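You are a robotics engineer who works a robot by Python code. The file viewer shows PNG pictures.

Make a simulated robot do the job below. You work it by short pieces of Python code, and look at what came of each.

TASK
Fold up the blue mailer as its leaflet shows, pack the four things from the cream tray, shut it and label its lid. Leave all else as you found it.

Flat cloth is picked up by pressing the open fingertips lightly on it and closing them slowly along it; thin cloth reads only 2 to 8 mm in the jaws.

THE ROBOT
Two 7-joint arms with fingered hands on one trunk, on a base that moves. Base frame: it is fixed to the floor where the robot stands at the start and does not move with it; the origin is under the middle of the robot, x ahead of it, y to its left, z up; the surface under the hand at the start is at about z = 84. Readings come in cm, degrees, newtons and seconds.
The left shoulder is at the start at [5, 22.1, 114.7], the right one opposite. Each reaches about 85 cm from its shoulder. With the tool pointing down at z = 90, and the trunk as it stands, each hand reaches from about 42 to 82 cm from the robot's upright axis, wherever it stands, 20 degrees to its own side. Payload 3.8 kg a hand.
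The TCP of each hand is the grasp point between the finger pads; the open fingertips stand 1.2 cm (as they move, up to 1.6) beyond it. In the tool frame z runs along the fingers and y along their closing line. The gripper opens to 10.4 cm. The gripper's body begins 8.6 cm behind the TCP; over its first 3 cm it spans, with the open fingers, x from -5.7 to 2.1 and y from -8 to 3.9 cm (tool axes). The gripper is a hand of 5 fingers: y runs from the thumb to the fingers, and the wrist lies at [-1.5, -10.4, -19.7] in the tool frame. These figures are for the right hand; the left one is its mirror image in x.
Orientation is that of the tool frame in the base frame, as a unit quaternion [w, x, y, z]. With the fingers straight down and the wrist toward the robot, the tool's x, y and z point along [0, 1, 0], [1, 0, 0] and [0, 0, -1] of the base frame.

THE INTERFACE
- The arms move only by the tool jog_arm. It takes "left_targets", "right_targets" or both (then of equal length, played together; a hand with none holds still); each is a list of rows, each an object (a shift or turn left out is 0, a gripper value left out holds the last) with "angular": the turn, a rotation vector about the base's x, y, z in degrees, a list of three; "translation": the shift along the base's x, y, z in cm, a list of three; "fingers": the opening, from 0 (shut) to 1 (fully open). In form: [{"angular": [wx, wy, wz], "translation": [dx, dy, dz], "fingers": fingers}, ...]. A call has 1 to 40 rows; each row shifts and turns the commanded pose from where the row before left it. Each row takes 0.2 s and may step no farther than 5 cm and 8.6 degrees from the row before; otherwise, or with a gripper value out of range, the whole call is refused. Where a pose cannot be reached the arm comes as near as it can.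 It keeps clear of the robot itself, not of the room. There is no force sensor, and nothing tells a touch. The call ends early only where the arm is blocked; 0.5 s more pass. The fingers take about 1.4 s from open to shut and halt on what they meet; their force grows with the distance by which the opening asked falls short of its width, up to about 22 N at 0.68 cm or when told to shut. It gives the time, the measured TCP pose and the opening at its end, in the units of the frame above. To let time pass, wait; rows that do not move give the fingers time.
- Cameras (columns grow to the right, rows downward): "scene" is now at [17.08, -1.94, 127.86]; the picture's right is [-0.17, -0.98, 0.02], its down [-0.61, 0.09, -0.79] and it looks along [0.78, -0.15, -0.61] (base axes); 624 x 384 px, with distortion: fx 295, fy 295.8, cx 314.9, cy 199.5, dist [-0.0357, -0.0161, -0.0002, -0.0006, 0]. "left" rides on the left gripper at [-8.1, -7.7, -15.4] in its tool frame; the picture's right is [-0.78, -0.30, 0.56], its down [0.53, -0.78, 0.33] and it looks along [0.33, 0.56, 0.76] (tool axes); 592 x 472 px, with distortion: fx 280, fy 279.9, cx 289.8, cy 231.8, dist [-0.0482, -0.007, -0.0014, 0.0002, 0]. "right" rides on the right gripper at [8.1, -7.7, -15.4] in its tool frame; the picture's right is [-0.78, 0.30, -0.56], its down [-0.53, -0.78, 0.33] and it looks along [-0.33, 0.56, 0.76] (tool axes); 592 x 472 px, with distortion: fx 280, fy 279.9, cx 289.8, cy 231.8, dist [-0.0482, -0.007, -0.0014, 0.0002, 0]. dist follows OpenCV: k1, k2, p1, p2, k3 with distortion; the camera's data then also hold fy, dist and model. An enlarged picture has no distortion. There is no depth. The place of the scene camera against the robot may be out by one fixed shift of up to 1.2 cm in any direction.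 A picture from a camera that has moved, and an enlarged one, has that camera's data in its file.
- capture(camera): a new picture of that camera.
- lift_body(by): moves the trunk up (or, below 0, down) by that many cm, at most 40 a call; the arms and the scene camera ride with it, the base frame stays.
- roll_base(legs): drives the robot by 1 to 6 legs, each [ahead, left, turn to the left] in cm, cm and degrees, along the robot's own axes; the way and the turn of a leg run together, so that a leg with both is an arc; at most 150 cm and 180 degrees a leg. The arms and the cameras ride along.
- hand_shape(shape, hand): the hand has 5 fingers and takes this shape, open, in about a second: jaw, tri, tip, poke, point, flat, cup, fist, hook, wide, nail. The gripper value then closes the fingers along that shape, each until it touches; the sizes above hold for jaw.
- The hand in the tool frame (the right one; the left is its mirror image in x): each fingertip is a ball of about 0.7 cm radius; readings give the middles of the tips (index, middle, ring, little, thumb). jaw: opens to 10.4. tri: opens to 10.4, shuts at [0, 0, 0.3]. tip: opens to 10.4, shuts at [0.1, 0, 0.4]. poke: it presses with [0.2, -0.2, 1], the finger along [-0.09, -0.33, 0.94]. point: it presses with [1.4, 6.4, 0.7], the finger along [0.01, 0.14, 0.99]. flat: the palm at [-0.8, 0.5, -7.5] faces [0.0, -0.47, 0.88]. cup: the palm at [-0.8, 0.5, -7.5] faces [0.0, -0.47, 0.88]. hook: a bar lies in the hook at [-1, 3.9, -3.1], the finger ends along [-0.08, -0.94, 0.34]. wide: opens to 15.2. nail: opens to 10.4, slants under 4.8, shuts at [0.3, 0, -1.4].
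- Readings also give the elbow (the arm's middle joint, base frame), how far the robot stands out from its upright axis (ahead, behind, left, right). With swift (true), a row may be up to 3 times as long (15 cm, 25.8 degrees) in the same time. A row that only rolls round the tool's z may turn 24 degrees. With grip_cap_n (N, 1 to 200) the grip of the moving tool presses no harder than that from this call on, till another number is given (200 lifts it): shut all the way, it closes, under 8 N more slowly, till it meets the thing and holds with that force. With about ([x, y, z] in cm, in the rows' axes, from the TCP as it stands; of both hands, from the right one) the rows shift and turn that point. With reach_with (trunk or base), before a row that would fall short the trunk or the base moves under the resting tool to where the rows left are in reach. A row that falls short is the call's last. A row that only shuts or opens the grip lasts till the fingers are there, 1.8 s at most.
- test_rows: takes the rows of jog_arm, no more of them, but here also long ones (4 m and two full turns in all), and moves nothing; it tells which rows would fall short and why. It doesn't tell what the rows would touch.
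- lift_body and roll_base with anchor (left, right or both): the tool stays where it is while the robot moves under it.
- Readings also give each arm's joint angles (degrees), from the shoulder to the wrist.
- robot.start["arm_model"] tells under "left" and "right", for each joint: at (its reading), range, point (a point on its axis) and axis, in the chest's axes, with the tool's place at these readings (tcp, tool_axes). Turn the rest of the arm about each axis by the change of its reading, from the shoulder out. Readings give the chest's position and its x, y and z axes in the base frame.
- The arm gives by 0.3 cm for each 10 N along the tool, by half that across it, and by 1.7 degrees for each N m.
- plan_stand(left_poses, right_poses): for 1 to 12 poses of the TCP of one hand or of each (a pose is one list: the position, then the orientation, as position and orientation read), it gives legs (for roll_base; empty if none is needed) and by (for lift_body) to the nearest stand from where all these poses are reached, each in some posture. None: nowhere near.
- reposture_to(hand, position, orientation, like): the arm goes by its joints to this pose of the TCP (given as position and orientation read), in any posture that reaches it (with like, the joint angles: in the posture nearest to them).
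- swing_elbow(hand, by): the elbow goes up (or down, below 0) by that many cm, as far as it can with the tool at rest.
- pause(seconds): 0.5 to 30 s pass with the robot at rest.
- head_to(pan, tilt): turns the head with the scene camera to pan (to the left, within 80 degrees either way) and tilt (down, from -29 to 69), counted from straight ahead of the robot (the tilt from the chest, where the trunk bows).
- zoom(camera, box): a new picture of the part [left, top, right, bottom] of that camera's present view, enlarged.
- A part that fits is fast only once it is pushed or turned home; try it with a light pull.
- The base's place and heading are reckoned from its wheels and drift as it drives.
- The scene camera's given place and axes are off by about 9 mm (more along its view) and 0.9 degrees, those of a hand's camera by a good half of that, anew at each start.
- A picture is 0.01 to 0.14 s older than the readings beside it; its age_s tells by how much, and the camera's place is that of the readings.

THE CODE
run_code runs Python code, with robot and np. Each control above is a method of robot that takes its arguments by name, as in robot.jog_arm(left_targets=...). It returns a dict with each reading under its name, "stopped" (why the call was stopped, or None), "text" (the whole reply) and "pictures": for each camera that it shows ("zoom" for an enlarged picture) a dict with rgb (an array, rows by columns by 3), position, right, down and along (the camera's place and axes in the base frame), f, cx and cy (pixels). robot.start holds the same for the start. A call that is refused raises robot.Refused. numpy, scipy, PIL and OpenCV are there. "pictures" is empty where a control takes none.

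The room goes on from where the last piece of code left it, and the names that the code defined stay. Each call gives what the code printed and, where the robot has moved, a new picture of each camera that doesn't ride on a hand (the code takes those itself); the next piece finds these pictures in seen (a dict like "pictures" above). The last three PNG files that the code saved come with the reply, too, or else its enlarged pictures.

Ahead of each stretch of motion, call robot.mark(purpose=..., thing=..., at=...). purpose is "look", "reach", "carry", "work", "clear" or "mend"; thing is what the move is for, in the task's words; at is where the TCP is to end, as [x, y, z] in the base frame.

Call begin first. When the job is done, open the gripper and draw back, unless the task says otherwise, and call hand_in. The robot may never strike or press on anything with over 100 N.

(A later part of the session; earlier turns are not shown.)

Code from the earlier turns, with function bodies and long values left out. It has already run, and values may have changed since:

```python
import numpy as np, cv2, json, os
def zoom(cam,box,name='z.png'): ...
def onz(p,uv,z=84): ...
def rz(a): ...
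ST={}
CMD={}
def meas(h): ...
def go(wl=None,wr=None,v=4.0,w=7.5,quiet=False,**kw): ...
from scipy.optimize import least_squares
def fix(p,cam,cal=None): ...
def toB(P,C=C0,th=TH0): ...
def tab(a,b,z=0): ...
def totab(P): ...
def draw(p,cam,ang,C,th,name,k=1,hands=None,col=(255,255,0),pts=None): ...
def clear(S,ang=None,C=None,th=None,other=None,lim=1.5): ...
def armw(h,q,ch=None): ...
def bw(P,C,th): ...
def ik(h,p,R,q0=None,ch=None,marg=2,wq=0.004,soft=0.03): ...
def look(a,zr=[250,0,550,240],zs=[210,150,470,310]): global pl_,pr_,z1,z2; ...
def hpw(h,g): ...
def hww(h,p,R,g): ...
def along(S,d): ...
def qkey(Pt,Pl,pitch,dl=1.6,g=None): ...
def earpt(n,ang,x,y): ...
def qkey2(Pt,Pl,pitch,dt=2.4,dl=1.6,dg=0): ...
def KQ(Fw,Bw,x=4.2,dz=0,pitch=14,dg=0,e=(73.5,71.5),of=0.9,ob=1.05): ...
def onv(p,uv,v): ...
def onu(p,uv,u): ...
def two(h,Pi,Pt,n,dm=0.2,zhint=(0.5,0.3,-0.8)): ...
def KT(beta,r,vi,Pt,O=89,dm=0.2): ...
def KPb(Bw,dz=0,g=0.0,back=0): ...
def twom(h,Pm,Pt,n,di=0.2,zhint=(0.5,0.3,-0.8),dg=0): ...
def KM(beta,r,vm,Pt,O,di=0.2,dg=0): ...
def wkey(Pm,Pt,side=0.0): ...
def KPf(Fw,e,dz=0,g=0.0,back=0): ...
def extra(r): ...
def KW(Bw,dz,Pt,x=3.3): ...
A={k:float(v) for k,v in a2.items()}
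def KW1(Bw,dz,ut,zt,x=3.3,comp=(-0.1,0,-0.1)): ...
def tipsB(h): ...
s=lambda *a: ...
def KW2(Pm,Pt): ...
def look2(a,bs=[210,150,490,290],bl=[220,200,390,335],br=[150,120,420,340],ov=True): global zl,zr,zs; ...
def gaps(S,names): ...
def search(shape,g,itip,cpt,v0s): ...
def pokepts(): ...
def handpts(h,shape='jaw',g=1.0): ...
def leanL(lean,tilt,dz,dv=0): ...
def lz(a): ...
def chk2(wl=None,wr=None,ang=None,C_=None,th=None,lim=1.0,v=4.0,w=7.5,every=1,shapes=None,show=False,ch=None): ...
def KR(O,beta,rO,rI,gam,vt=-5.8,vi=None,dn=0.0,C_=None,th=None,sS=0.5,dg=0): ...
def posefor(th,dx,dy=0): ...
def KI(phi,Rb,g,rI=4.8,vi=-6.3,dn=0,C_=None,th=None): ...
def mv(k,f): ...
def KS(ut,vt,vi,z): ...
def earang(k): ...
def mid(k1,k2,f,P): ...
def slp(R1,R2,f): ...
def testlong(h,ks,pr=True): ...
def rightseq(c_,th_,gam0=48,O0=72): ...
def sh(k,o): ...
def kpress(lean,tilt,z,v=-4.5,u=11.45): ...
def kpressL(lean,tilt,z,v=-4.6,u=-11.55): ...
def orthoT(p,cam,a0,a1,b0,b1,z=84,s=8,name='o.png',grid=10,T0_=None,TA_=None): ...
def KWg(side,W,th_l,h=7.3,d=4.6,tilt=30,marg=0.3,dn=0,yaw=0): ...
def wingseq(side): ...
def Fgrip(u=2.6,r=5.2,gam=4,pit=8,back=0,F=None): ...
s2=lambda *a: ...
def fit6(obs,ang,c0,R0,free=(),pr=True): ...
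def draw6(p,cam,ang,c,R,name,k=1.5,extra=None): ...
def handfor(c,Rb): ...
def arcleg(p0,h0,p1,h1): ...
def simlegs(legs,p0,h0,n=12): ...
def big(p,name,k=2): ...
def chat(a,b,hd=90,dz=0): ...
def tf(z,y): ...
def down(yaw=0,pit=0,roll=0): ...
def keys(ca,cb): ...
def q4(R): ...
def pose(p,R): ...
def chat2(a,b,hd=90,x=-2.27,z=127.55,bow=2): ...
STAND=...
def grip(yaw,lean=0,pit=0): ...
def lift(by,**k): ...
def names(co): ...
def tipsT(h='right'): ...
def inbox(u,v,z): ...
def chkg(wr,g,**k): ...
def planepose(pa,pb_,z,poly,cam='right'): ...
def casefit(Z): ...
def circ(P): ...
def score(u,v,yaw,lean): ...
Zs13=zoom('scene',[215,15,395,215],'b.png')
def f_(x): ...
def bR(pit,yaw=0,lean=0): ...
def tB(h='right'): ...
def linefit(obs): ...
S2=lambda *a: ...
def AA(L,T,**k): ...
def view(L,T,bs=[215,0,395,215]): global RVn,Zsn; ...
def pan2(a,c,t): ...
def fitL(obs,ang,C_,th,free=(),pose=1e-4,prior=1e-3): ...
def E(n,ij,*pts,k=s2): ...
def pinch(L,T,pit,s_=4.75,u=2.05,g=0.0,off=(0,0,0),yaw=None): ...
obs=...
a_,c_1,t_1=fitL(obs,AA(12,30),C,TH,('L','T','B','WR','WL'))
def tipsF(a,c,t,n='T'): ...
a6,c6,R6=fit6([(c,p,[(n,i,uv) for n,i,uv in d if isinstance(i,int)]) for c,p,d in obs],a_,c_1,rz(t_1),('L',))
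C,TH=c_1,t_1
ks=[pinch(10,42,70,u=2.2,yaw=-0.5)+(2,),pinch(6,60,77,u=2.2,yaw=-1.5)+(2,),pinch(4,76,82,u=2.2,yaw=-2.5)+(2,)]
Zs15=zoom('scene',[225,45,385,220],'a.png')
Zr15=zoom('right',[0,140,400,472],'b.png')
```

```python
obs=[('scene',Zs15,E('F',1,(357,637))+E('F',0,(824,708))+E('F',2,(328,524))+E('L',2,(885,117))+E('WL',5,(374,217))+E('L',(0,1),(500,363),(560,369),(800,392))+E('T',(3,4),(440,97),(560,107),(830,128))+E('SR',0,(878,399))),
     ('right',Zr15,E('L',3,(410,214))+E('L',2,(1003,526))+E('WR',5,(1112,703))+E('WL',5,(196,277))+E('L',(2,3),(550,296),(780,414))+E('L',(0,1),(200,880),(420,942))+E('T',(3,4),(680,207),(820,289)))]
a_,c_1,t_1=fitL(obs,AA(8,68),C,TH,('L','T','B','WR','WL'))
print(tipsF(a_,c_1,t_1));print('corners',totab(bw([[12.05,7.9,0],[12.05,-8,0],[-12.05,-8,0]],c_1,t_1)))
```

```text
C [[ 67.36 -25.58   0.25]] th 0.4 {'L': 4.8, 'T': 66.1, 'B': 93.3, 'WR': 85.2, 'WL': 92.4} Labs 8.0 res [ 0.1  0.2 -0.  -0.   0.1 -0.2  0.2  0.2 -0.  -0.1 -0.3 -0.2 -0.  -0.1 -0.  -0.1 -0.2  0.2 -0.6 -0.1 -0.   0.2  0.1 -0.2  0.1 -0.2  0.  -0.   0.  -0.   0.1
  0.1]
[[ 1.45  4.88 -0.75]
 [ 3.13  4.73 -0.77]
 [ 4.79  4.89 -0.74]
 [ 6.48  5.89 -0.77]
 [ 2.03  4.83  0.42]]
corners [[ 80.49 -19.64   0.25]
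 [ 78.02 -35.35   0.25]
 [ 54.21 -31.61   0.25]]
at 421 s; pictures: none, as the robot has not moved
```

```python
C,TH=c_1,t_1
ks=[pinch(5,84,85,s_=4.85,u=2.0,yaw=-2.5)+(2,),pinch(3,98,88,s_=4.85,u=2.0,yaw=-2.5)+(2,),pinch(2,109,90,s_=4.85,u=2.0,yaw=-2.5)+(2,)]
print(toB(CMD['right'][0],C,TH),[toB(k[0],C,TH).round(1) for k in ks])
chk2(None,ks,ang=AA(3,105),lim=2.5)
go(None,ks)
Zs15=zoom('scene',[225,45,385,220],'a.png');draw(Zs15,'scene',AA(4,102),C,TH,'a.png',k=2);Zr15=zoom('right',[0,140,400,472],'b.png');draw(Zr15,'right',AA(4,102),C,TH,'b.png',k=2);print(ST['right_fingertips'])
```

```text
[[ 2.07  0.72 23.31]] [array([[ 2. ,  1. , 22.5]]), array([[ 2. ,  1.5, 21.5]]), array([[ 2. ,  2. , 20.7]])]
0 right [ 98.6   1.6 107.2]  T:-0.0(thumb7)
1 right [ 98.6   1.8 106.8]  T:-0.5(thumb7)
2 right [ 98.6   2.1 106.3]  T:-1.0(thumb7)
3 right [ 98.6   2.3 105.8]  T:-0.6(thumb9)
4 right [ 98.6   2.6 105.4]  T:-0.2(thumb9)
5 right [ 98.6   2.8 105. ] [  85.    9. -107.   69.  -49.  -85.  122.] T:-0.6(mid9)
left [ 65.06 -48.43  78.63] err [ 0.02 -0.16  0.07] rot err [ 0.  -0.1 -0. ] w 0.0 J [15.0, 110.5, -95.2, 129.9, -74.9, -70.3, 159.1] elb [61.91, -69.3, 121.86]
right [ 98.63   2.79 105.48] err [ 0.04 -0.01  0.5 ] rot err [0.5 0.1 0.3] w 0.01 J [85.5, 8.9, -107.0, 69.1, -49.1, -85.7, 122.1] elb [130.37, -28.53, 107.32]
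t 422.4 chest [112.12, -64.32, 115.13] base [112.43, -65.19, 99.1] stopped None
[[0.49, 0.38, 0.42], [-1.13, 0.49, 0.34], [-2.76, 0.46, -0.01], [-4.25, 0.39, -1.32], [0.0, -0.8, 0.31]]
at 422 s; pictures: scene, a.png, b.png
```

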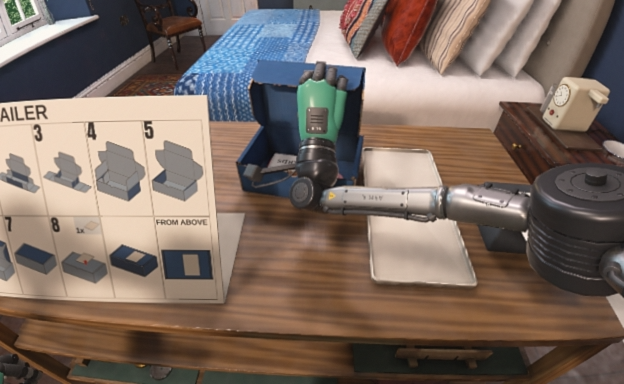

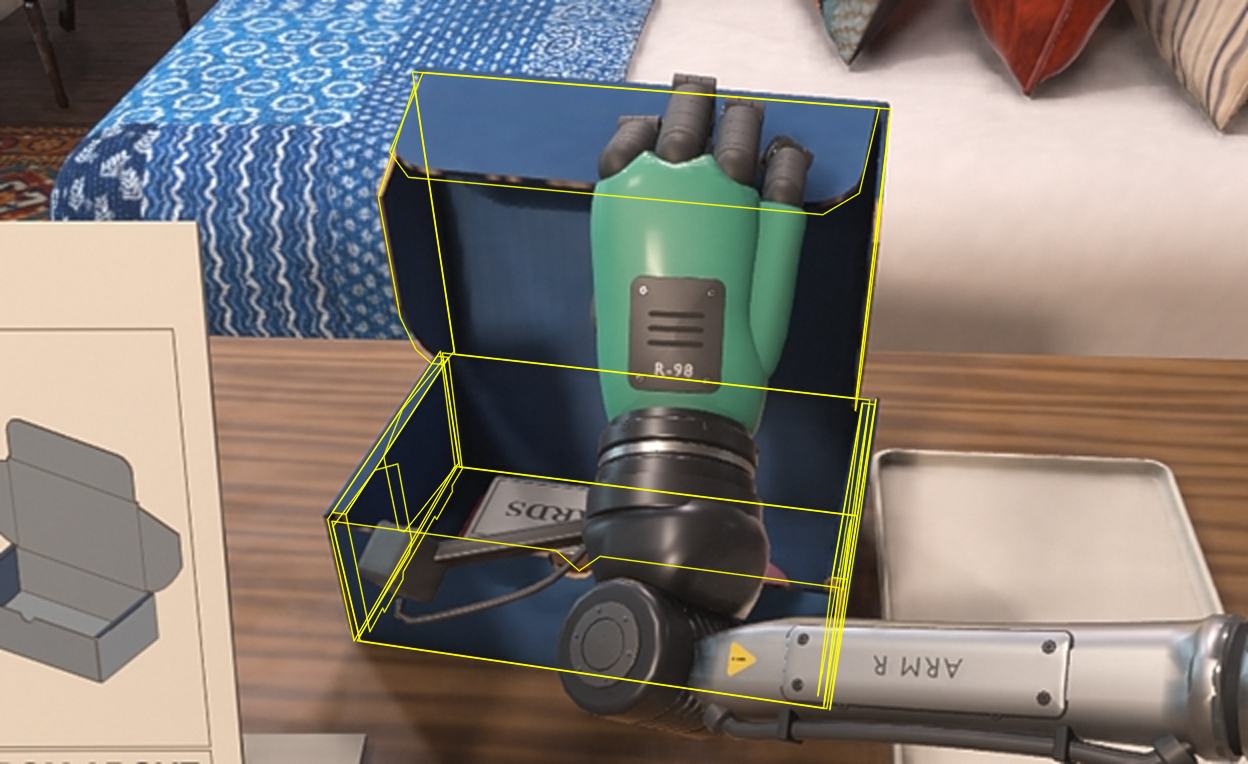

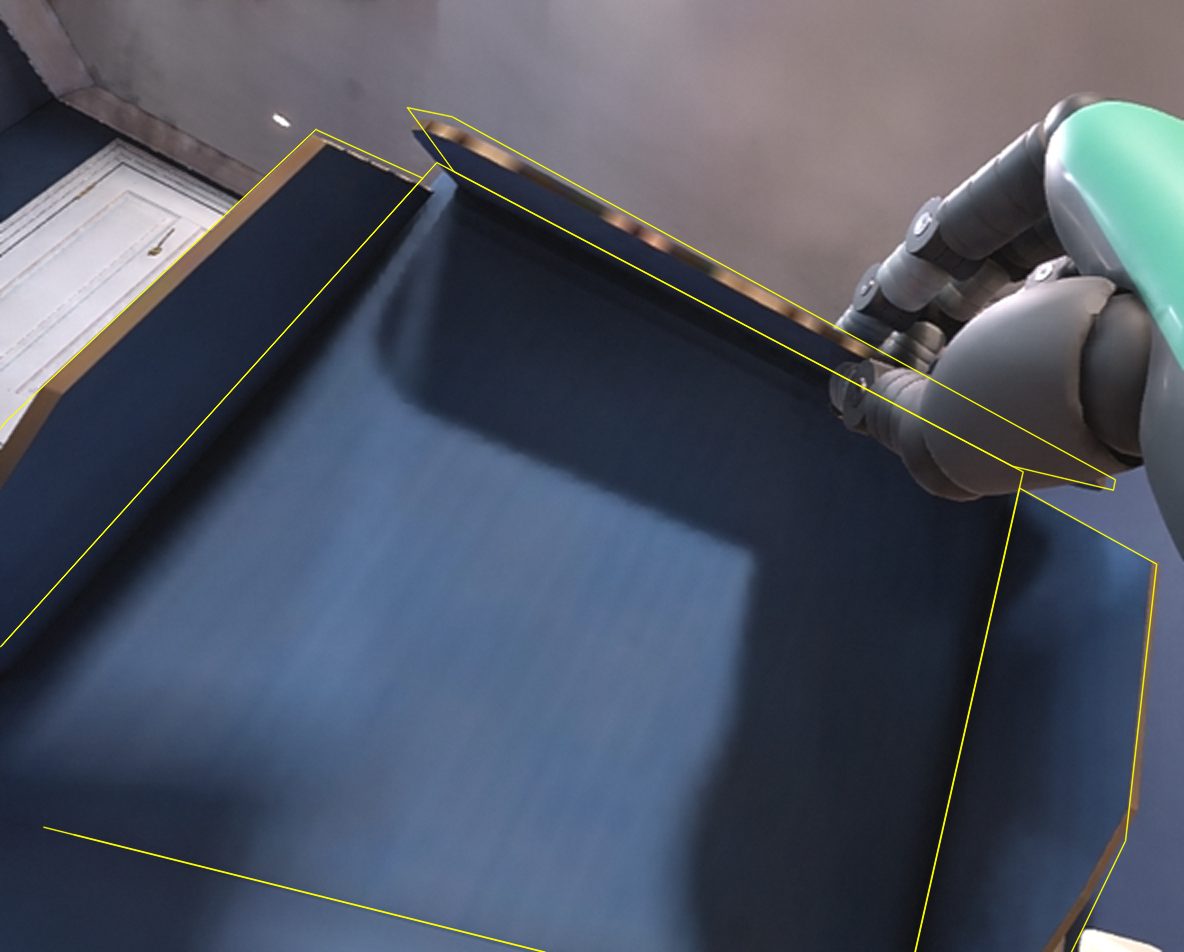

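```python
def thumbc(g): return np.array([0.03,-0.75-7.55*g,0.27])
def fingc(g): return np.array([-0.25,0.68+7.6*g,0.38])
def tloc(L,T,loc):
    pp,FR=pan2(AA(L,T),C,TH);return pp['T'][:2].mean(0)+FR['T'][0].apply(loc)
def thumbat(L,T,s_,n,pit,g=0.30,u=0.0,yaw=0):
    """thumb ball centre s_ from the crease, n over the flap's outer face"""
    R=bR(pit,yaw);return (tloc(L,T,[u,s_,-0.25-n])-R.apply(thumbc(g)),R,g)
rel=[pinch(3,86,82,s_=4.85,u=2.0,yaw=-2.5)+(2,),pinch(3,70,73,s_=4.85,u=2.0,yaw=-2.5)+(2,),pinch(3,66,71,s_=4.85,u=2.0,yaw=-2.5,g=0.2)+(2,)]
ov=[thumbat(3,60,8.6,-2.3,64,0.22,u=1.8,yaw=5),thumbat(3,60,9.0,2.0,44,0.28,u=1.0,yaw=3),thumbat(3,60,5.8,2.4,18,0.30)]
for T in(50,60): print(T);chk2(None,rel+ov,ang=lambda i,n:AA(3,T) if i>5 else AA(3,[94,86,78,70,66,62][i]),lim=1.0)
```

```text
50
0 right [ 98.6   2.5 105.9]  T:-0.5(mid9)
1 right [ 98.6   2.3 106.8]  T:-0.2(mid9)
2 right [ 98.6   2.4 107.5]  T:-0.2(idx9)
3 right [ 98.6   2.6 108.2]  T:-0.2(idx9)
4 right [ 98.6   2.6 108.4]  T:0.4(idx9)
10 right [ 97.3   3.2 114.2]  T:0.6(thumb9)
11 right [ 97.    4.2 113.7]  T:0.1(thumb9)
12 right [ 96.8   5.2 113.2]  T:0.2(thumb9)
13 right [ 96.6   6.2 112.7] [105.  -7. -71.  40.  36. -74.  55.] T:0.5(thumb9)
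60
0 right [ 98.6   2.5 105.9]  T:-0.5(mid9)
1 right [ 98.6   2.3 106.8]  T:-0.2(mid9)
2 right [ 98.6   2.4 107.5]  T:-0.2(idx9)
3 right [ 98.6   2.6 108.2]  T:-0.2(idx9)
4 right [ 98.6   2.6 108.4]  T:0.4(idx9)
7 right [ 98.1   0.5 112.1]  T:1.0(thumb9)
8 right [ 97.8   1.4 113.4]  T:0.9(thumb9)
13 right [ 96.6   6.2 112.7] [105.  -7. -71.  40.  36. -74.  55.]
at 422 s; pictures: none, as the robot has not moved
```

```python
robot.mark(purpose='clear',thing='tuck flap of the mailer',at=[float(v) for v in ov[0][0]])
go(None,rel+[thumbat(3,58,8.8,-2.0,62,0.24,u=1.8,yaw=5)+(2,)])
Zs15=zoom('scene',[225,25,385,220],'a.png');draw(Zs15,'scene',AA(3,58),C,TH,'a.png',k=2);Zr15=zoom('right',[0,140,400,472],'b.png');draw(Zr15,'right',AA(3,58),C,TH,'b.png',k=2)
```

```text
left [ 65.09 -48.26  78.71] err [0.05 0.01 0.15] rot err [-0.1 -0.   0. ] w 0.0 J [15.0, 110.6, -95.2, 130.0, -74.9, -70.3, 159.2] elb [61.91, -69.3, 121.86]
right [ 98.3   -0.05 111.56] err [-0.02  0.14 -0.03] rot err [ 0.2  0.2 -0.2] w 3.64 J [94.9, 16.9, -91.2, 93.5, -12.9, -81.2, 93.7] elb [134.45, -27.3, 113.06]
t 425.1 chest [112.17, -64.16, 115.02] base [112.43, -65.19, 99.1] stopped None
at 425 s; pictures: scene, a.png, b.png
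```

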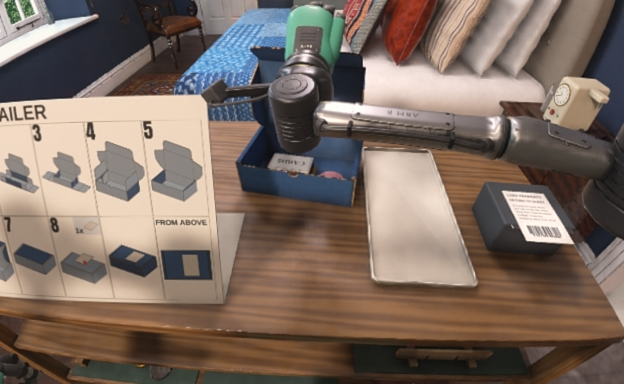

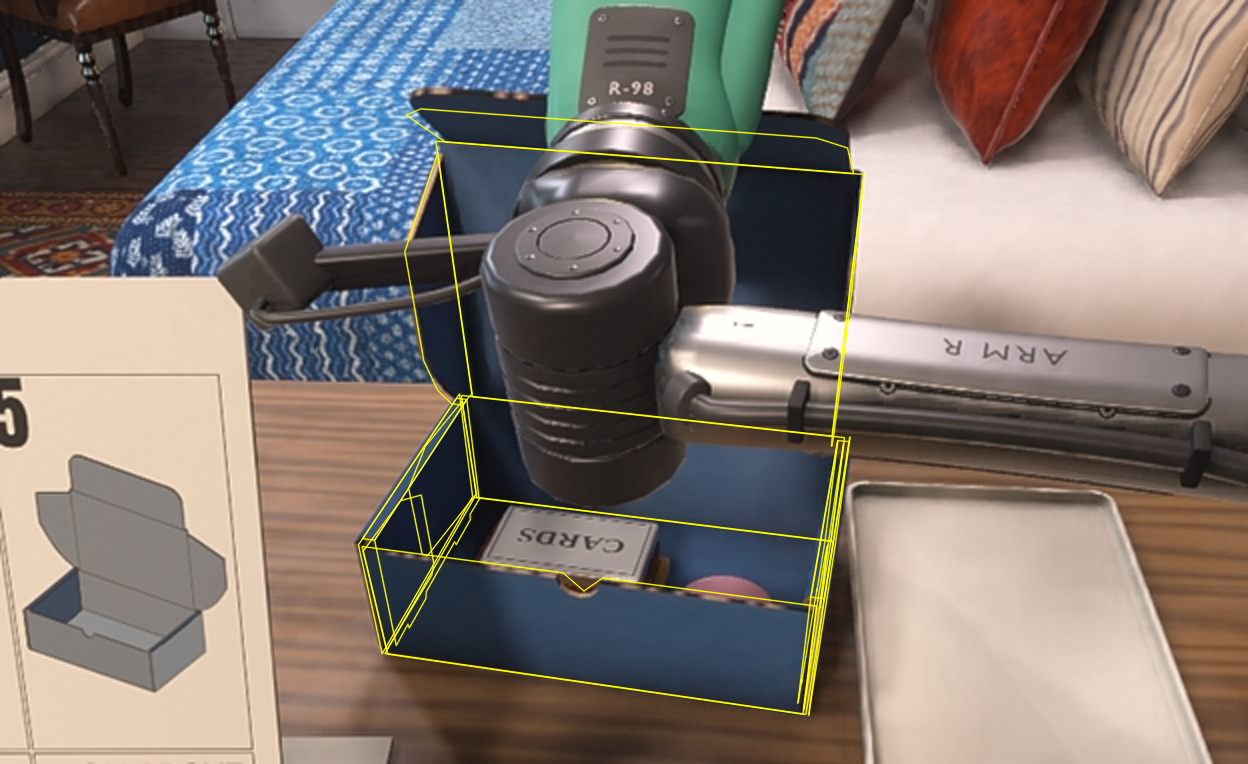

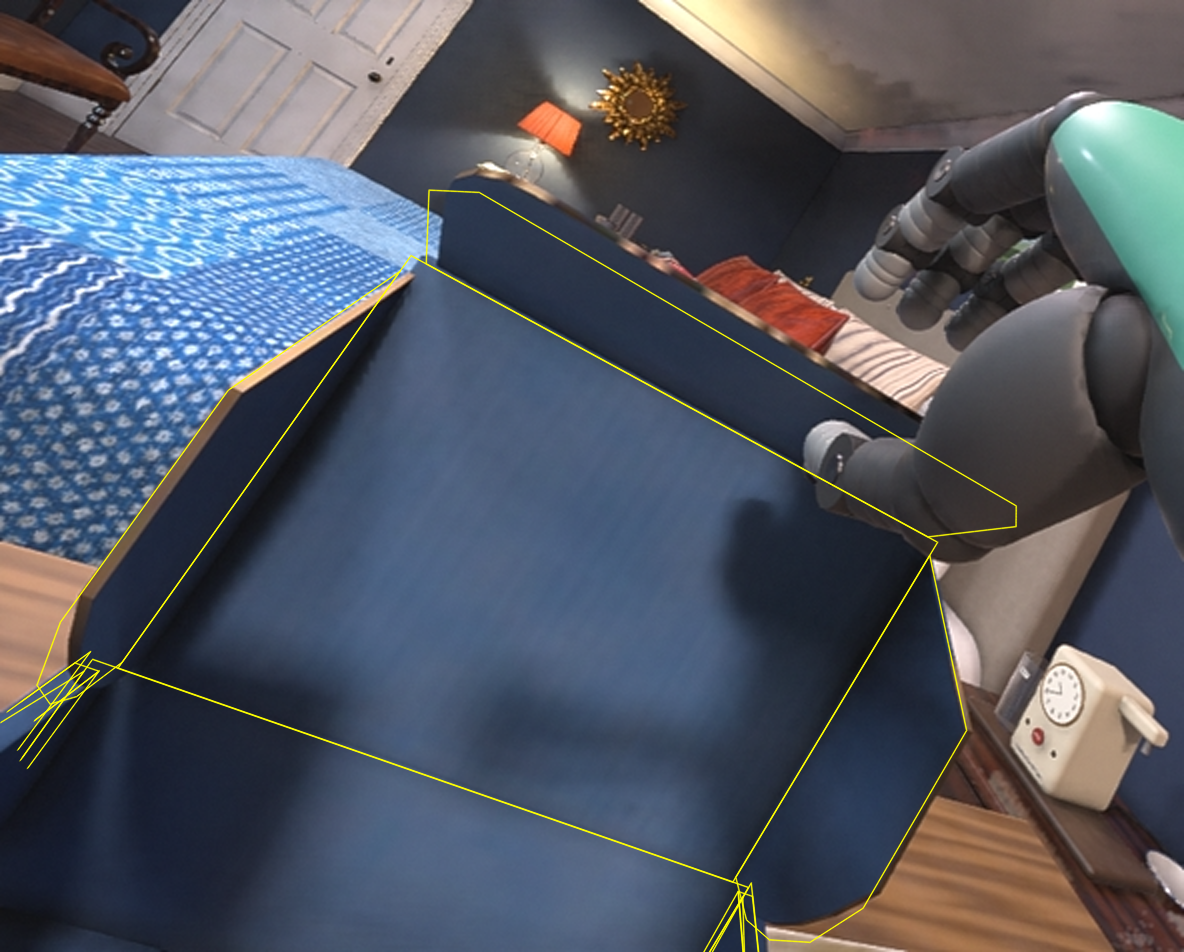

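```python
obs=[('scene',Zs15,E('F',1,(386,652))+E('F',0,(804,713))+E('F',2,(361,548))+E('L',2,(862,173))+E('L',3,(438,143))+E('T',(3,4),(440,92),(530,97),(800,115))),
     ('right',Zr15,E('L',3,(418,263))+E('L',2,(937,543))+E('WR',5,(968,730))+E('WL',5,(240,391))+E('L',(2,3),(550,335),(750,441))+E('L',(0,1),(400,766),(600,837))+E('T',(3,4),(660,264),(880,393)))]
a_,c_1,t_1=fitL(obs,AA(3,50),C,TH,('L','T','B','WR','WL'))
print('stand TR',totab(onz(fix(Zs15,'scene'),s2(243,281),111)),'was',totab(onz(fix(Zs13,'scene'),s2(253,316),111)),'plate',totab(onz(fix(Zs15,'scene'),s2(392,737),84.3)),totab(onz(fix(Zs13,'scene'),s2(400,759),84.3)),'cam',totab(Zr15['position']))
C,TH=c_1,t_1;A.update({k:a_[k] for k in('B','WR','WL')});L1=a_['L']+a_['B']-90;T1=a_['T']
PATH=[(L1,T1,14),(5,68,14),(8,80,14),(16,80,14),(26,76,14),(36,72,14),(46,68,14),(54,66,12),(57,76,14),(58,88,19),(58,98,24),(58,107,28),(64,104,30),(70,100,31)]
q=None;phi0=L1+T1-14
for L,T,pit in PATH:
    s_=5.1-0.7*np.radians(L+T-pit-phi0);p,R,g=thumbat(L,T,s_,0.7,pit);q,e1,e2=ik('right',p,R,q);S=np.vstack([hww('right',p,R,g),armw('right',q)])
    pp,FR=pan2(AA(L,T),C,TH);fl=FR['L'][0].inv().apply(p+R.apply(fingc(g))-pp['L'][2:].mean(0))
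    print(round(L),round(T),pit,round(s_,1),toB(p,C,TH).round(1),q.round(0),round(e1,2),'fing',fl.round(1),'tip',toB(pp['T'][3],C,TH).round(1),clear(S,AA(L,T),C,TH,None,1.5))
```

```text
C [[ 67.41 -25.63   0.25]] th 0.2 {'L': -0.0, 'T': 50.3, 'B': 92.7, 'WR': 87.1, 'WL': 93.0} Labs 2.7 res [ 0.1  0.1 -0.1  0.1  0.1 -0.1  0.2  0.2  0.  -0.   0.1  0.1  0.  -0.2 -0.1 -0.   0.1  0.  -0.1  0.  -0.   0.  -0.1 -0.  -0.  -0.1 -0.1]
stand TR [[ 57.37 -44.03  27.  ]] was [[ 57.19 -43.82  27.  ]] plate [[ 56.47 -37.89   0.3 ]] [[ 56.49 -37.86   0.3 ]] cam [[ 59.63 -43.27  28.02]]
3 50 14 5.1 [[ 0.   6.1 27. ]] [104. -12. -61.  29.  30. -73.  48.] 0.02 fing [ 0.3  5.1 -2.6] tip [[ 8.8  1.2 26.4]] T:-0.1(thumb9)
5 68 14 4.9 [[ 0.   4.7 25.5]] [100.  -8. -62.  42.  29. -78.  53.] 0.0 fing [ 0.3  3.5 -1.8] tip [[ 8.8 -0.5 24.2]] T:-0.1(thumb9)
8 80 14 4.7 [[ 0.   3.6 24.2]] [ 97.  -5. -63.  48.  28. -80.  55.] 0.0 fing [ 0.3  2.3 -1.5] tip [[ 8.8 -1.6 22.3]] T:-0.1(thumb9)
16 80 14 4.6 [[ 0.   1.6 23.1]] [ 94.  -2. -64.  57.  27. -84.  59.] 0.0 fing [ 0.3  1.4 -1.6] tip [[ 8.8 -3.6 20.9]] L:1.1(mid9) T:-0.1(thumb9)
26 76 14 4.5 [[ 0.  -0.7 21.7]] [ 92.   1. -65.  66.  26. -88.  62.] 0.0 fing [ 0.3  0.7 -1.7] tip [[ 8.8 -5.8 19.3]] L:0.8(mid9) T:-0.1(thumb9)
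36 72 14 4.4 [[ 0.  -2.8 20. ]] [ 89.   3. -66.  73.  25. -90.  65.] 0.0 fing [ 0.3 -0.1 -1.6] tip [[ 8.8 -7.8 17.3]] L:0.6(mid9) T:-0.1(thumb9)
46 68 14 4.4 [[ 0.  -4.6 17.9]] [ 86.   5. -68.  78.  24. -92.  68.] 0.0 fing [ 0.3 -0.7 -1.3] tip [[ 8.8 -9.5 14.9]] L:0.4(mid9) T:-0.1(thumb9)
54 66 12 4.3 [[ 0.  -5.7 15.8]] [ 84.   5. -68.  80.  24. -93.  70.] 0.0 fing [ 0.3 -1.5 -0.9] tip [[  8.8 -10.5  12.7]] board:0.9(cam) L:-0.1(mid9) T:-0.1(thumb9)
57 76 14 4.1 [[ 0.  -5.6 14.4]] [ 83.   6. -70.  81.  22. -91.  71.] 0.0 fing [ 0.3 -2.2 -0.5] tip [[  8.8 -10.   10.8]] board:-0.9(cam) L:-0.4(mid9) T:-0.1(thumb9)
58 88 19 4.0 [[ 0.  -5.3 13.8]] [ 82.   7. -73.  84.  17. -90.  74.] 0.0 fing [ 0.3 -2.8 -0.6] tip [[ 8.8 -8.9  9.6]] board:-2.3(cam) L:-0.4(mid9) T:-0.1(thumb9)
58 98 24 4.0 [[ 0.  -4.8 13.6]] [ 81.   8. -75.  85.  12. -88.  77.] 0.0 fing [ 0.3 -3.  -0.8] tip [[ 8.8 -7.8  9. ]] board:-2.4(cam) L:-0.1(mid9) T:-0.1(thumb9)
58 107 28 3.9 [[ 0.  -4.4 13.5]] [ 81.   8. -77.  86.   8. -87.  79.] 0.0 fing [ 0.3 -3.3 -1.1] tip [[ 8.8 -6.8  8.6]] board:-2.3(cam) L:0.2(mid9) T:-0.1(thumb9)
64 104 30 3.9 [[ 0.  -5.  12.1]] [ 79.   9. -79.  87.   4. -88.  82.] 0.0 fing [ 0.3 -3.5 -0.9] tip [[ 8.8 -7.2  7.2]] board:-2.3(cam) L:-0.1(mid9) T:-0.1(thumb9)
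70 100 31 3.9 [[ 0.  -5.5 10.7]] [ 78.   9. -81.  88.   2. -88.  84.] 0.0 fing [ 0.3 -3.6 -0.6] tip [[ 8.8 -7.5  5.7]] board:-2.1(cam) F:0.9(thumb9) L:-0.4(mid9) T:-0.1(thumb9)
at 425 s; pictures: none, as the robot has not moved
```

```python
STAND['board']=np.array([tab(17,-59.5,0.3),tab(57.8,-57.0,0.3),tab(57.2,-43.4,27),tab(16.5,-45.5,27)])
YW,LN,UT=10,-9,2.5
def f3(g): return np.array([[0.62,0.68+7.6*g,0.40],[-1.1,0.68+7.6*g,0.36],[-2.72,0.72+7.6*g,0.05]])
def thumbat(L,T,s_,n,pit,g=0.30,u=None,yaw=None,lean=None):
    R=bR(pit,YW if yaw is None else yaw,LN if lean is None else lean);return (tloc(L,T,[UT if u is None else u,s_,-0.25-n])-R.apply(thumbc(g)),R,g)
def onlid(L,T,p,R,g):
    pp,FR=pan2(AA(L,T),C,TH);X=FR['L'][0].inv().apply(p+R.apply(f3(g))-pp['L'][2:].mean(0));return np.c_[X[:,0],-X[:,1],-X[:,2]-0.95]   # u, back from the crease, gap
def wedge(L,T,s_,d,gap=0.0):
    def f(x): F_=onlid(L,T,*thumbat(L,T,s_,0.7,x[0],x[1]/10));return [F_[1,1]-d,F_[:,2].min()-gap]
    x=least_squares(f,[10,3.]).x;return thumbat(L,T,s_,0.7,x[0],x[1]/10),x[0]
def show(L,T,k,q=None):
    p,R,g=k[:3];q,e1,e2=ik('right',p,R,q);S=np.vstack([hww('right',p,R,g),armw('right',q)])
    print(round(L),round(T),'g',round(g,2),toB(p,C,TH).round(1),q.round(0),round(e1,2),'fing',onlid(L,T,p,R,g)[:2].round(1).tolist(),clear(S,AA(L,T),C,TH,None,2.5));return q
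P1=[(L1,T1,5.4,14,0.30),(4,56,5.3,14,0.30),(12,57,5.2,12,0.31),(22,56,5.0,9,0.33),(32,55,4.85,6,0.35),(42,54,4.65,2,0.37),(52,54,4.5,-3,0.39)]
q=None
for L,T,s_,pit,g in P1: q=show(L,T,thumbat(L,T,s_,0.7,pit,g),q)
for L,T,s_,d in[(55,60,4.4,3.2),(56,72,4.35,3.15),(57,84,4.25,3.1),(57,96,4.2,3.05),(57,107,4.1,3.0),(63,106,4.1,3.0),(70,102,4.1,3.0)]:
    k,pit=wedge(L,T,s_,d);print(round(pit),end=' ');q=show(L,T,k,q)
ov=[thumbat(L1,T1,9.3,-1.2,52,0.26,u=2.5,yaw=8,lean=-3),thumbat(L1,T1,9.2,1.9,38,0.29,lean=-6),thumbat(L1,T1,6.0,2.0,20,0.30),thumbat(L1,T1,5.4,1.1,14,0.30)]
chk2(None,ov,ang=AA(L1,T1),lim=2)
```

```text
3 50 g 0.3 [[ 2.1  5.9 27.2]] [ 98.   5. -60.  53.  42. -69.  44.] 0.01 fing [[0.9, -5.3, 1.2], [2.6, -5.1, 1.5]] T:-0.1(thumb9)
4 56 g 0.3 [[ 2.1  5.1 26.7]] [ 96.   6. -60.  56.  42. -70.  46.] 0.0 fing [[0.9, -4.8, 0.9], [2.6, -4.5, 1.2]] T:-0.1(thumb9)
12 57 g 0.31 [[ 2.1  2.8 25.6]] [ 94.   8. -60.  63.  42. -74.  49.] 0.0 fing [[0.9, -3.6, 1.1], [2.5, -3.3, 1.4]] T:-0.1(thumb9)
22 56 g 0.33 [[ 2.   0.4 23.9]] [ 92.  10. -61.  69.  43. -78.  52.] 0.0 fing [[0.8, -2.2, 1.5], [2.5, -1.8, 1.7]] L:2.2(mid9) T:-0.1(thumb9)
32 55 g 0.35 [[ 2.  -1.8 21.8]] [ 90.  11. -61.  73.  44. -81.  54.] 0.0 fing [[0.7, -0.7, 1.5], [2.4, -0.3, 1.6]] L:1.6(idx9) T:-0.1(thumb9)
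42 54 g 0.37 [[ 2.  -3.6 19.3]] [ 88.  12. -61.  75.  45. -83.  56.] 0.0 fing [[0.7, 0.9, 1.1], [2.4, 1.3, 1.1]] L:1.1(idx9) T:-0.1(thumb9)
52 54 g 0.39 [[ 1.9 -5.  16.4]] [ 86.  12. -62.  75.  47. -84.  56.] 0.0 fing [[0.6, 2.4, 0.0], [2.3, 2.8, 0.0]] L:-0.0(mid9) T:-0.1(thumb9)
2 55 60 g 0.4 [[ 1.9 -5.2 15.4]] [ 83.  14. -63.  81.  43. -82.  59.] 0.0 fing [[0.6, 2.8, 0.0], [2.3, 3.2, 0.0]] L:-0.0(mid9) T:-0.1(thumb9)
10 56 72 g 0.38 [[ 2.  -5.3 14.7]] [ 81.  18. -66.  89.  34. -78.  64.] 0.0 fing [[0.7, 2.7, 0.0], [2.4, 3.2, -0.0]] L:-0.0(mid9) T:-0.1(thumb9)
18 57 84 g 0.35 [[ 2.  -5.2 14.2]] [ 78.  20. -68.  95.  25. -75.  69.] 0.0 fing [[0.8, 2.7, 0.0], [2.5, 3.1, 0.0]] L:-0.0(mid9) T:-0.1(thumb9)
26 57 96 g 0.32 [[ 2.1 -4.9 13.9]] [ 76.  22. -70.  99.  15. -71.  74.] 0.0 fing [[0.9, 2.6, -0.0], [2.6, 3.0, 0.0]] L:0.0(mid9) T:-0.1(thumb9)
33 57 107 g 0.29 [[ 2.2 -4.6 13.7]] [ 73.  24. -73. 101.   5. -69.  78.] 0.0 fing [[1.1, 2.5, 0.0], [2.7, 3.0, 0.1]] L:0.0(idx9) T:-0.1(thumb9)
38 63 106 g 0.29 [[ 2.2 -5.2 12.4]] [ 70.  25. -75. 103.  -5. -68.  83.] 0.0 fing [[1.1, 2.5, -0.0], [2.8, 3.0, 0.0]] F:2.2(thumb9) L:0.0(mid9) T:-0.1(thumb9)
43 70 102 g 0.3 [[ 2.2 -5.8 10.9]] [ 68.  25. -77. 103. -14. -67.  87.] 0.0 fing [[1.1, 2.5, 0.0], [2.8, 3.0, 0.0]] F:0.4(thumb9) L:-0.0(mid9) T:-0.1(thumb9)
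1 right [ 99.    1.  113.6]  T:1.6(thumb9)
2 right [ 98.9   2.3 114.7]  T:1.3(thumb9)
3 right [ 98.8   3.6 115.8]  T:1.9(thumb9)
4 right [ 98.8   4.6 114.9]  T:1.3(thumb9)
5 right [ 98.7   5.7 114. ]  T:1.1(thumb9)
6 right [ 98.7   6.8 113.2]  T:1.2(thumb9)
7 right [ 98.7   6.8 111.8] [103.   7. -71.  51.  53. -65.  47.] T:0.3(thumb9)
at 425 s; pictures: none, as the robot has not moved
```

```python
robot.mark(purpose='reach',thing='lid of the mailer',at=[float(v) for v in ov[-1][0]])
go(None,ov,quiet=True)
K1=[thumbat(L,T,s_,0.7,pit,g) for L,T,s_,pit,g in P1]
robot.mark(purpose='work',thing='lid of the mailer',at=[float(v) for v in K1[-1][0]])
go(None,[K1[1]+(2,),K1[2]+(2,),K1[3]+(2,)])
def view(L,T,bs=[225,45,385,220],br=[0,140,400,472],ov=True):
    global Zs15,Zr15
    a=AA(L,T) if ov else None
    Zs15=zoom('scene',bs,'a.png');draw(Zs15,'scene',a,C,TH,'a.png',k=2);Zr15=zoom('right',br,'b.png');draw(Zr15,'right',a,C,TH,'b.png',k=2)
view(22,56)
```

```text
left [ 65.09 -48.27  78.71] err [0.05 0.   0.15] rot err [-0.1 -0.   0. ] w 0.0 J [15.0, 110.8, -95.2, 130.1, -74.9, -70.3, 159.2] elb [61.97, -69.59, 122.15]
right [ 98.65   1.16 108.  ] err [ 0.01  0.04 -0.16] rot err [ 0.  -0.1 -0.1] w 5.14 J [101.6, 13.6, -75.5, 68.7, 54.8, -71.5, 57.7] elb [132.6, -27.47, 117.01]
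t 428.8 chest [112.14, -64.29, 115.04] base [112.43, -65.19, 99.1] stopped None
at 429 s; pictures: scene, a.png, b.png
```

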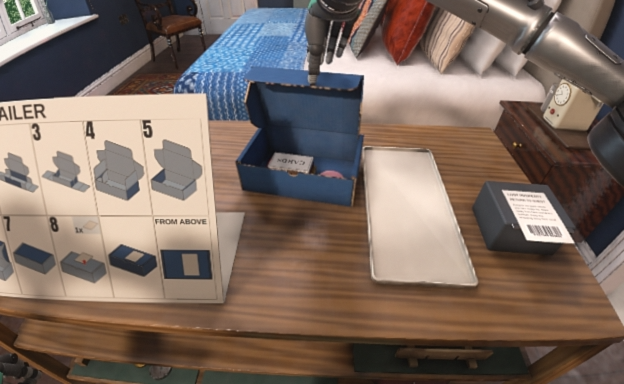

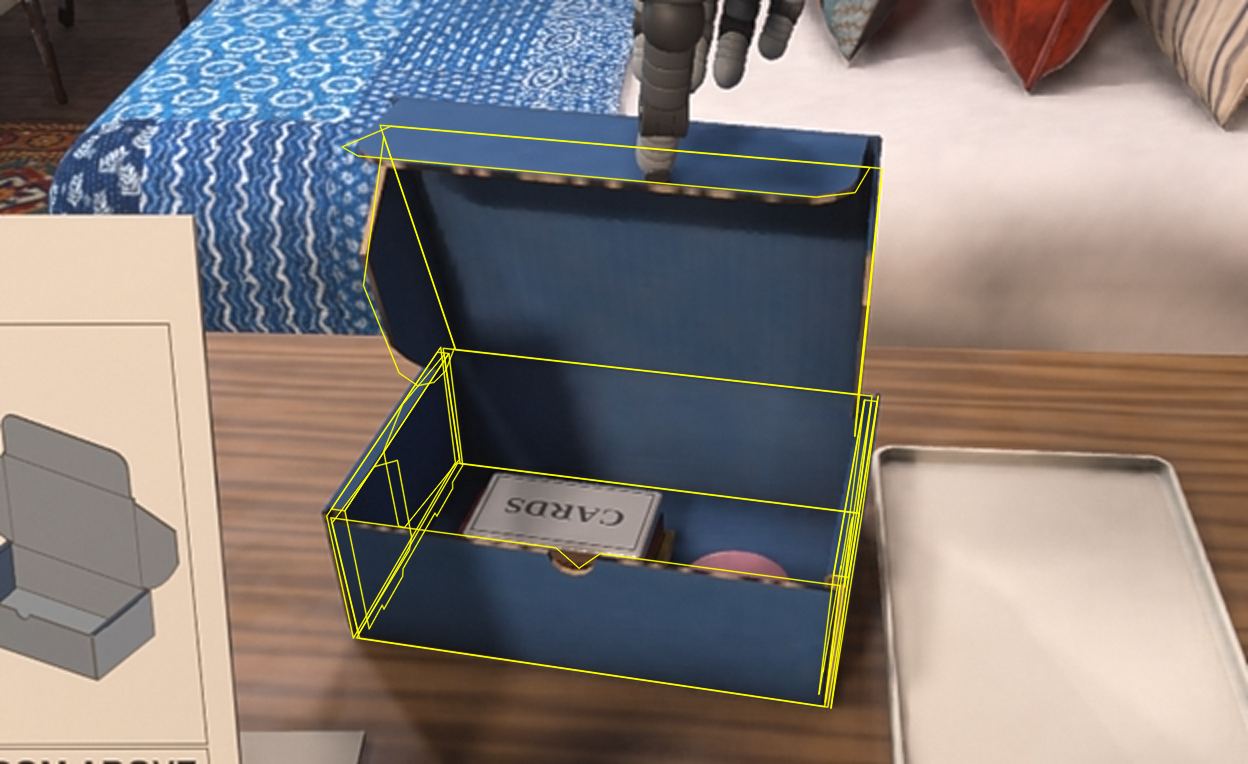

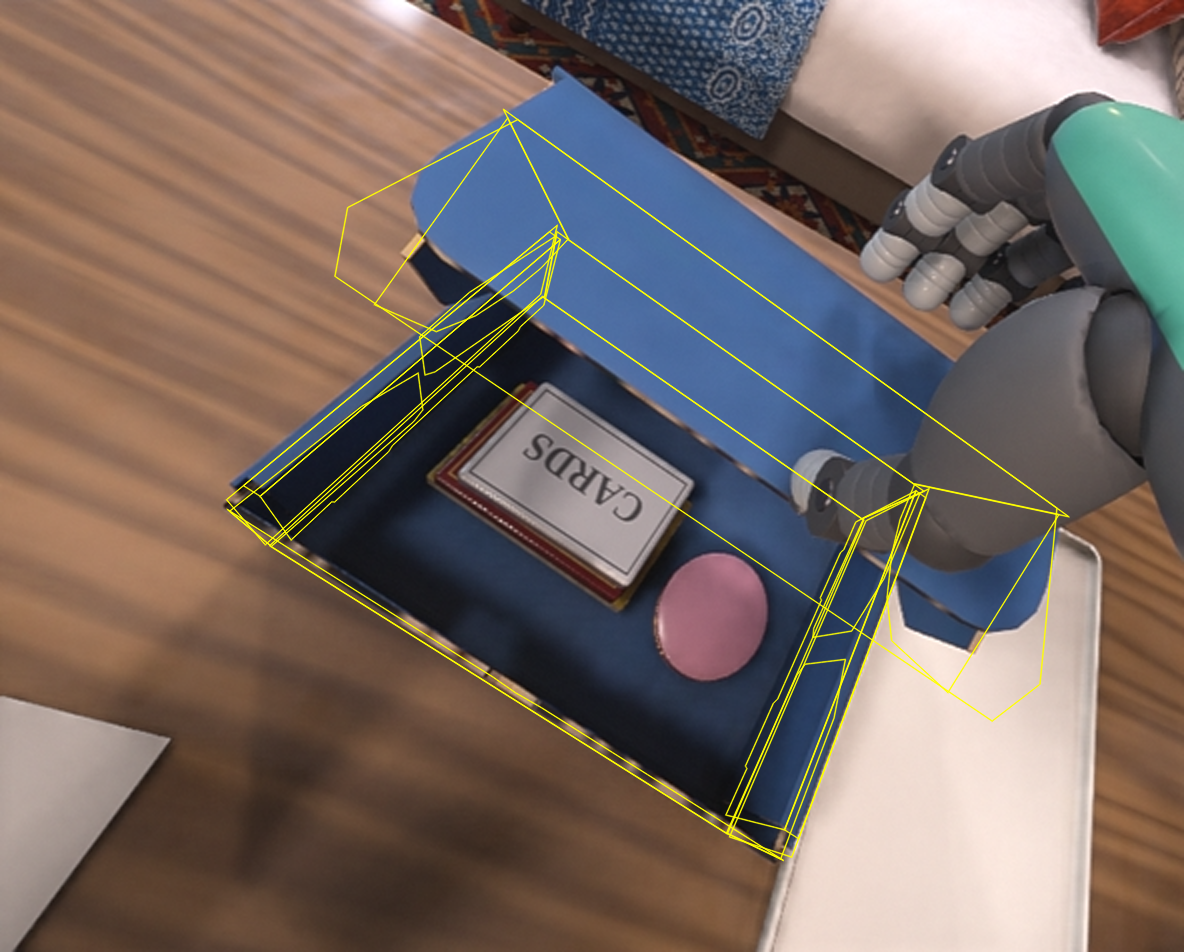

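```python
z1=zoom('scene',[345,115,375,160],'a.png');big(z1,'a.png',2)
z2=zoom('scene',[240,108,275,150],'b.png');big(z2,'b.png',2)
z3=zoom('right',[120,200,200,280],'c.png');big(z3,'c.png',2)
```

```text
at 429 s; pictures: a.png, b.png, c.png
```

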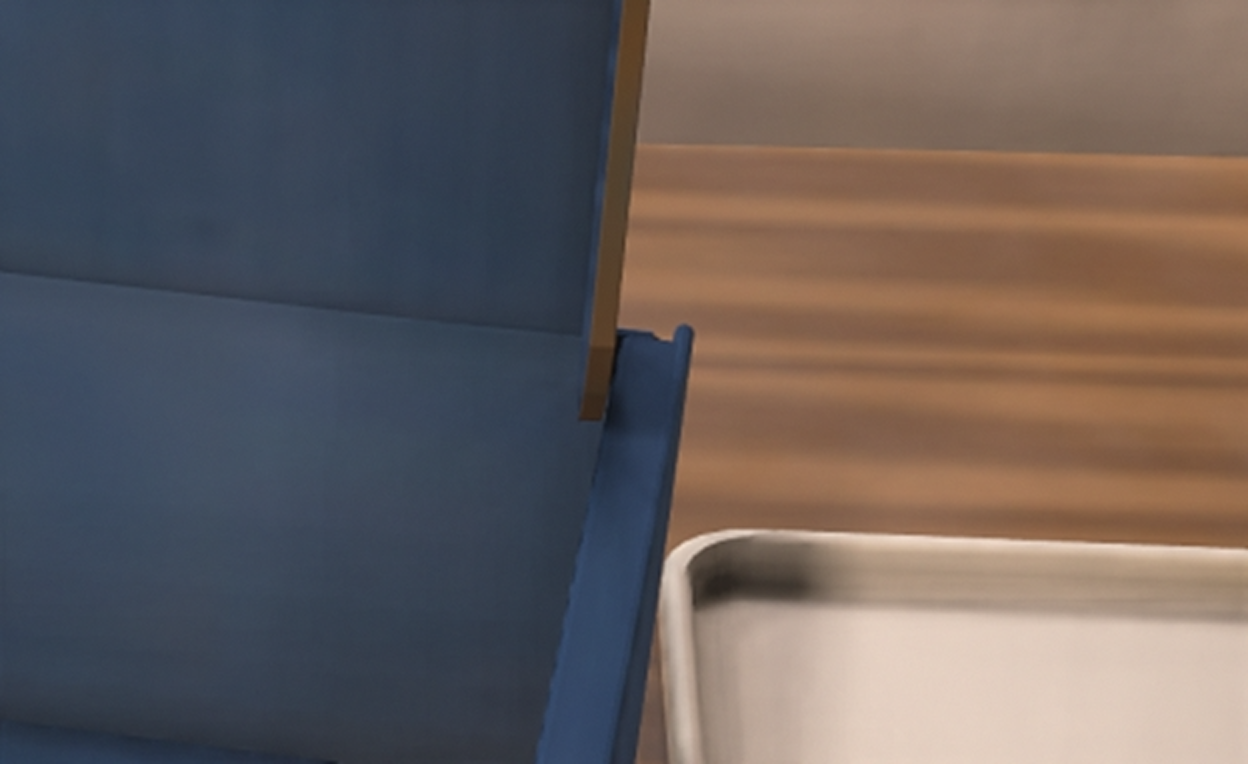

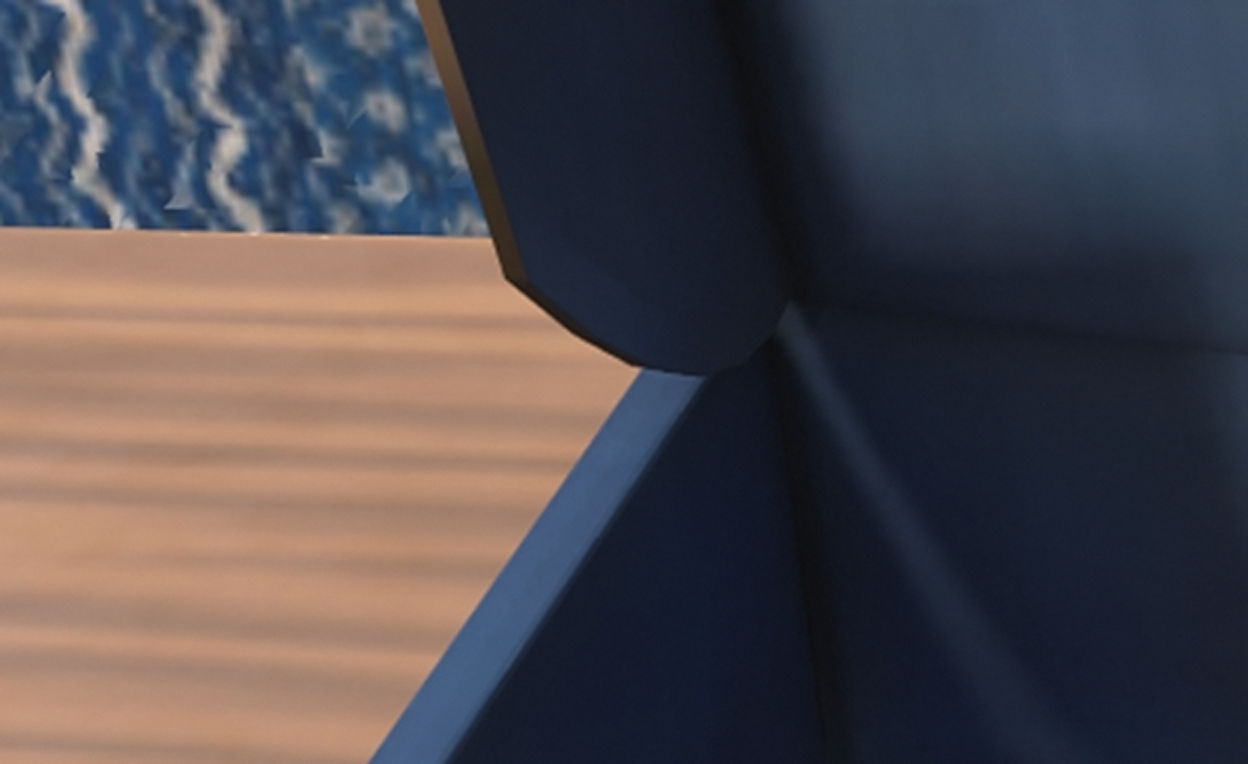

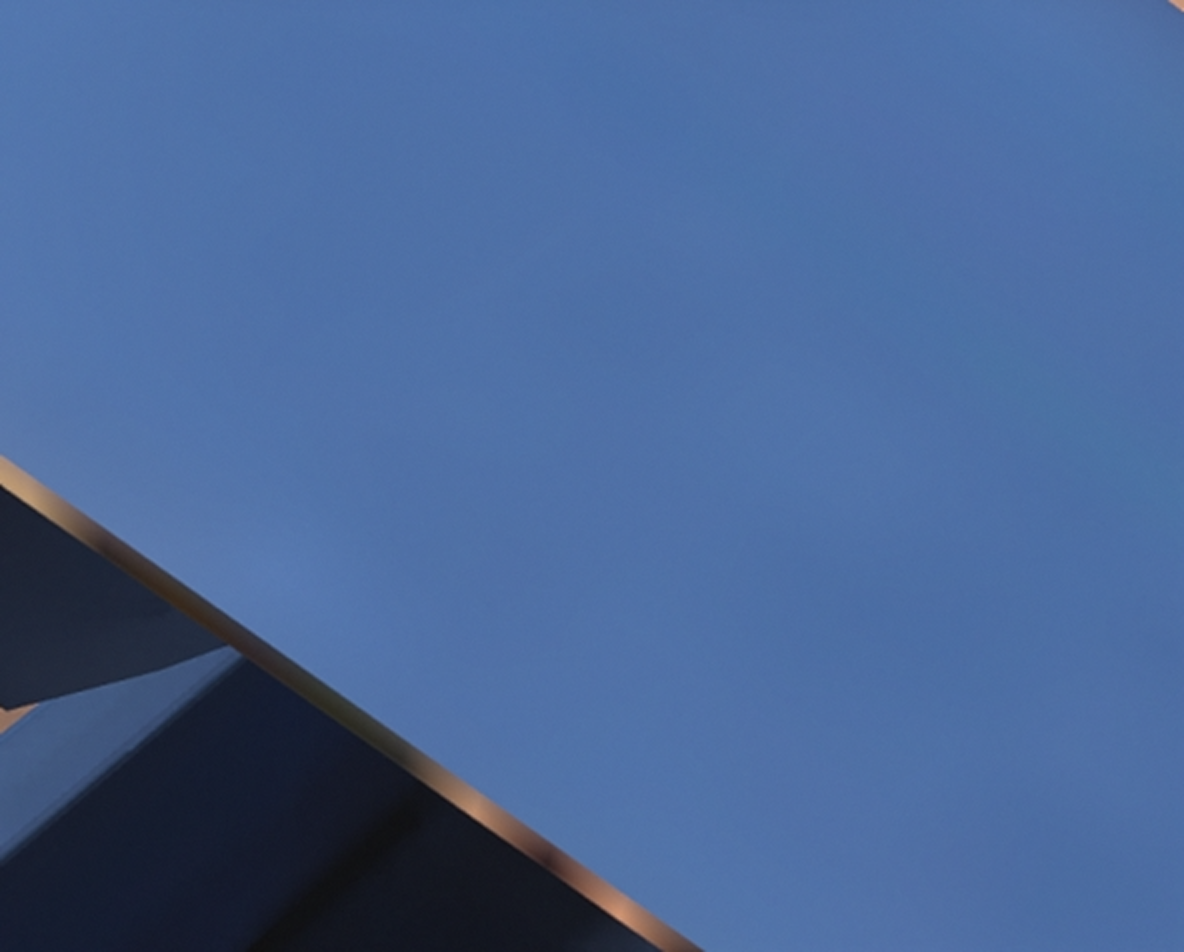

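```python
obs=[('scene',Zs15,E('F',1,(356,637))+E('F',0,(826,706))+E('F',2,(330,521))+E('L',2,(881,138))+E('L',3,(394,100))+E('T',(3,4),(420,167),(560,179),(800,201))+E('WL',5,(363,250))),
     ('right',Zr15,E('L',3,(558,68))+E('L',(2,3),(700,169),(930,345))+E('T',(3,4),(600,367),(760,477),(920,592))+E('F',2,(226,505))+E('F',6,(780,860))+E('WL',5,(405,252))+E('WR',5,(974,652)))]
a_,c_1,t_1=fitL(obs,AA(12,77),C,TH,('L','T','B','WR','WL'));print(tipsF(a_,c_1,t_1))
```

```text
C [[ 67.35 -25.61   0.25]] th -0.0 {'L': 16.1, 'T': 73.5, 'B': 89.6, 'WR': 87.0, 'WL': 90.5} Labs 15.7 res [ 0.1 -0.  -0.2  0.  -0.1 -0.2  0.2  0.1  0.  -0.1  0.1  0.   0.   0.1 -0.2 -0.2  0.  -0.2 -0.1 -0.1 -0.1 -0.  -0.   0.1  0.   0.   0.  -0.1  0.1 -0.3]
[[ 0.88  0.4  -2.21]
 [ 2.53  0.13 -2.03]
 [ 4.06 -0.24 -2.03]
 [ 5.84 -0.52 -3.24]
 [ 2.59  6.73 -1.1 ]]
at 429 s; pictures: none, as the robot has not moved
```

```python
C,TH=c_1,t_1;A.update(B=90.5)
ks=[thumbat(18,73,5.3,0.7,7,0.33)+(2,),thumbat(22,72,4.0,0.7,5,0.33)+(2,),thumbat(29,70,3.7,0.7,4,0.34)+(2,)]
print(tB()[4],[toB(k[0]+k[1].apply(thumbc(k[2])),C,TH).round(1) for k in ks])
go(None,ks)
view(29,70)
```

```text
[ 2.59 -2.83 22.89] [array([[ 2.5, -2.1, 22.4]]), array([[ 2.5, -1.8, 21.9]]), array([[ 2.5, -3.2, 20.8]])]
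left [ 65.09 -48.24  78.69] err [0.05 0.03 0.13] rot err [-0.1 -0.   0. ] w 0.0 J [15.0, 110.8, -95.2, 130.1, -74.9, -70.3, 159.2] elb [61.97, -69.59, 122.15]
right [ 98.75   0.88 105.58] err [0.18 0.07 0.06] rot err [ 0.1  0.  -0.2] w 5.3 J [99.9, 12.0, -75.0, 65.4, 57.2, -72.8, 55.8] elb [131.97, -27.55, 115.83]
t 430.5 chest [112.12, -64.25, 115.03] base [112.43, -65.18, 99.1] stopped None
at 431 s; pictures: scene, a.png, b.png
```

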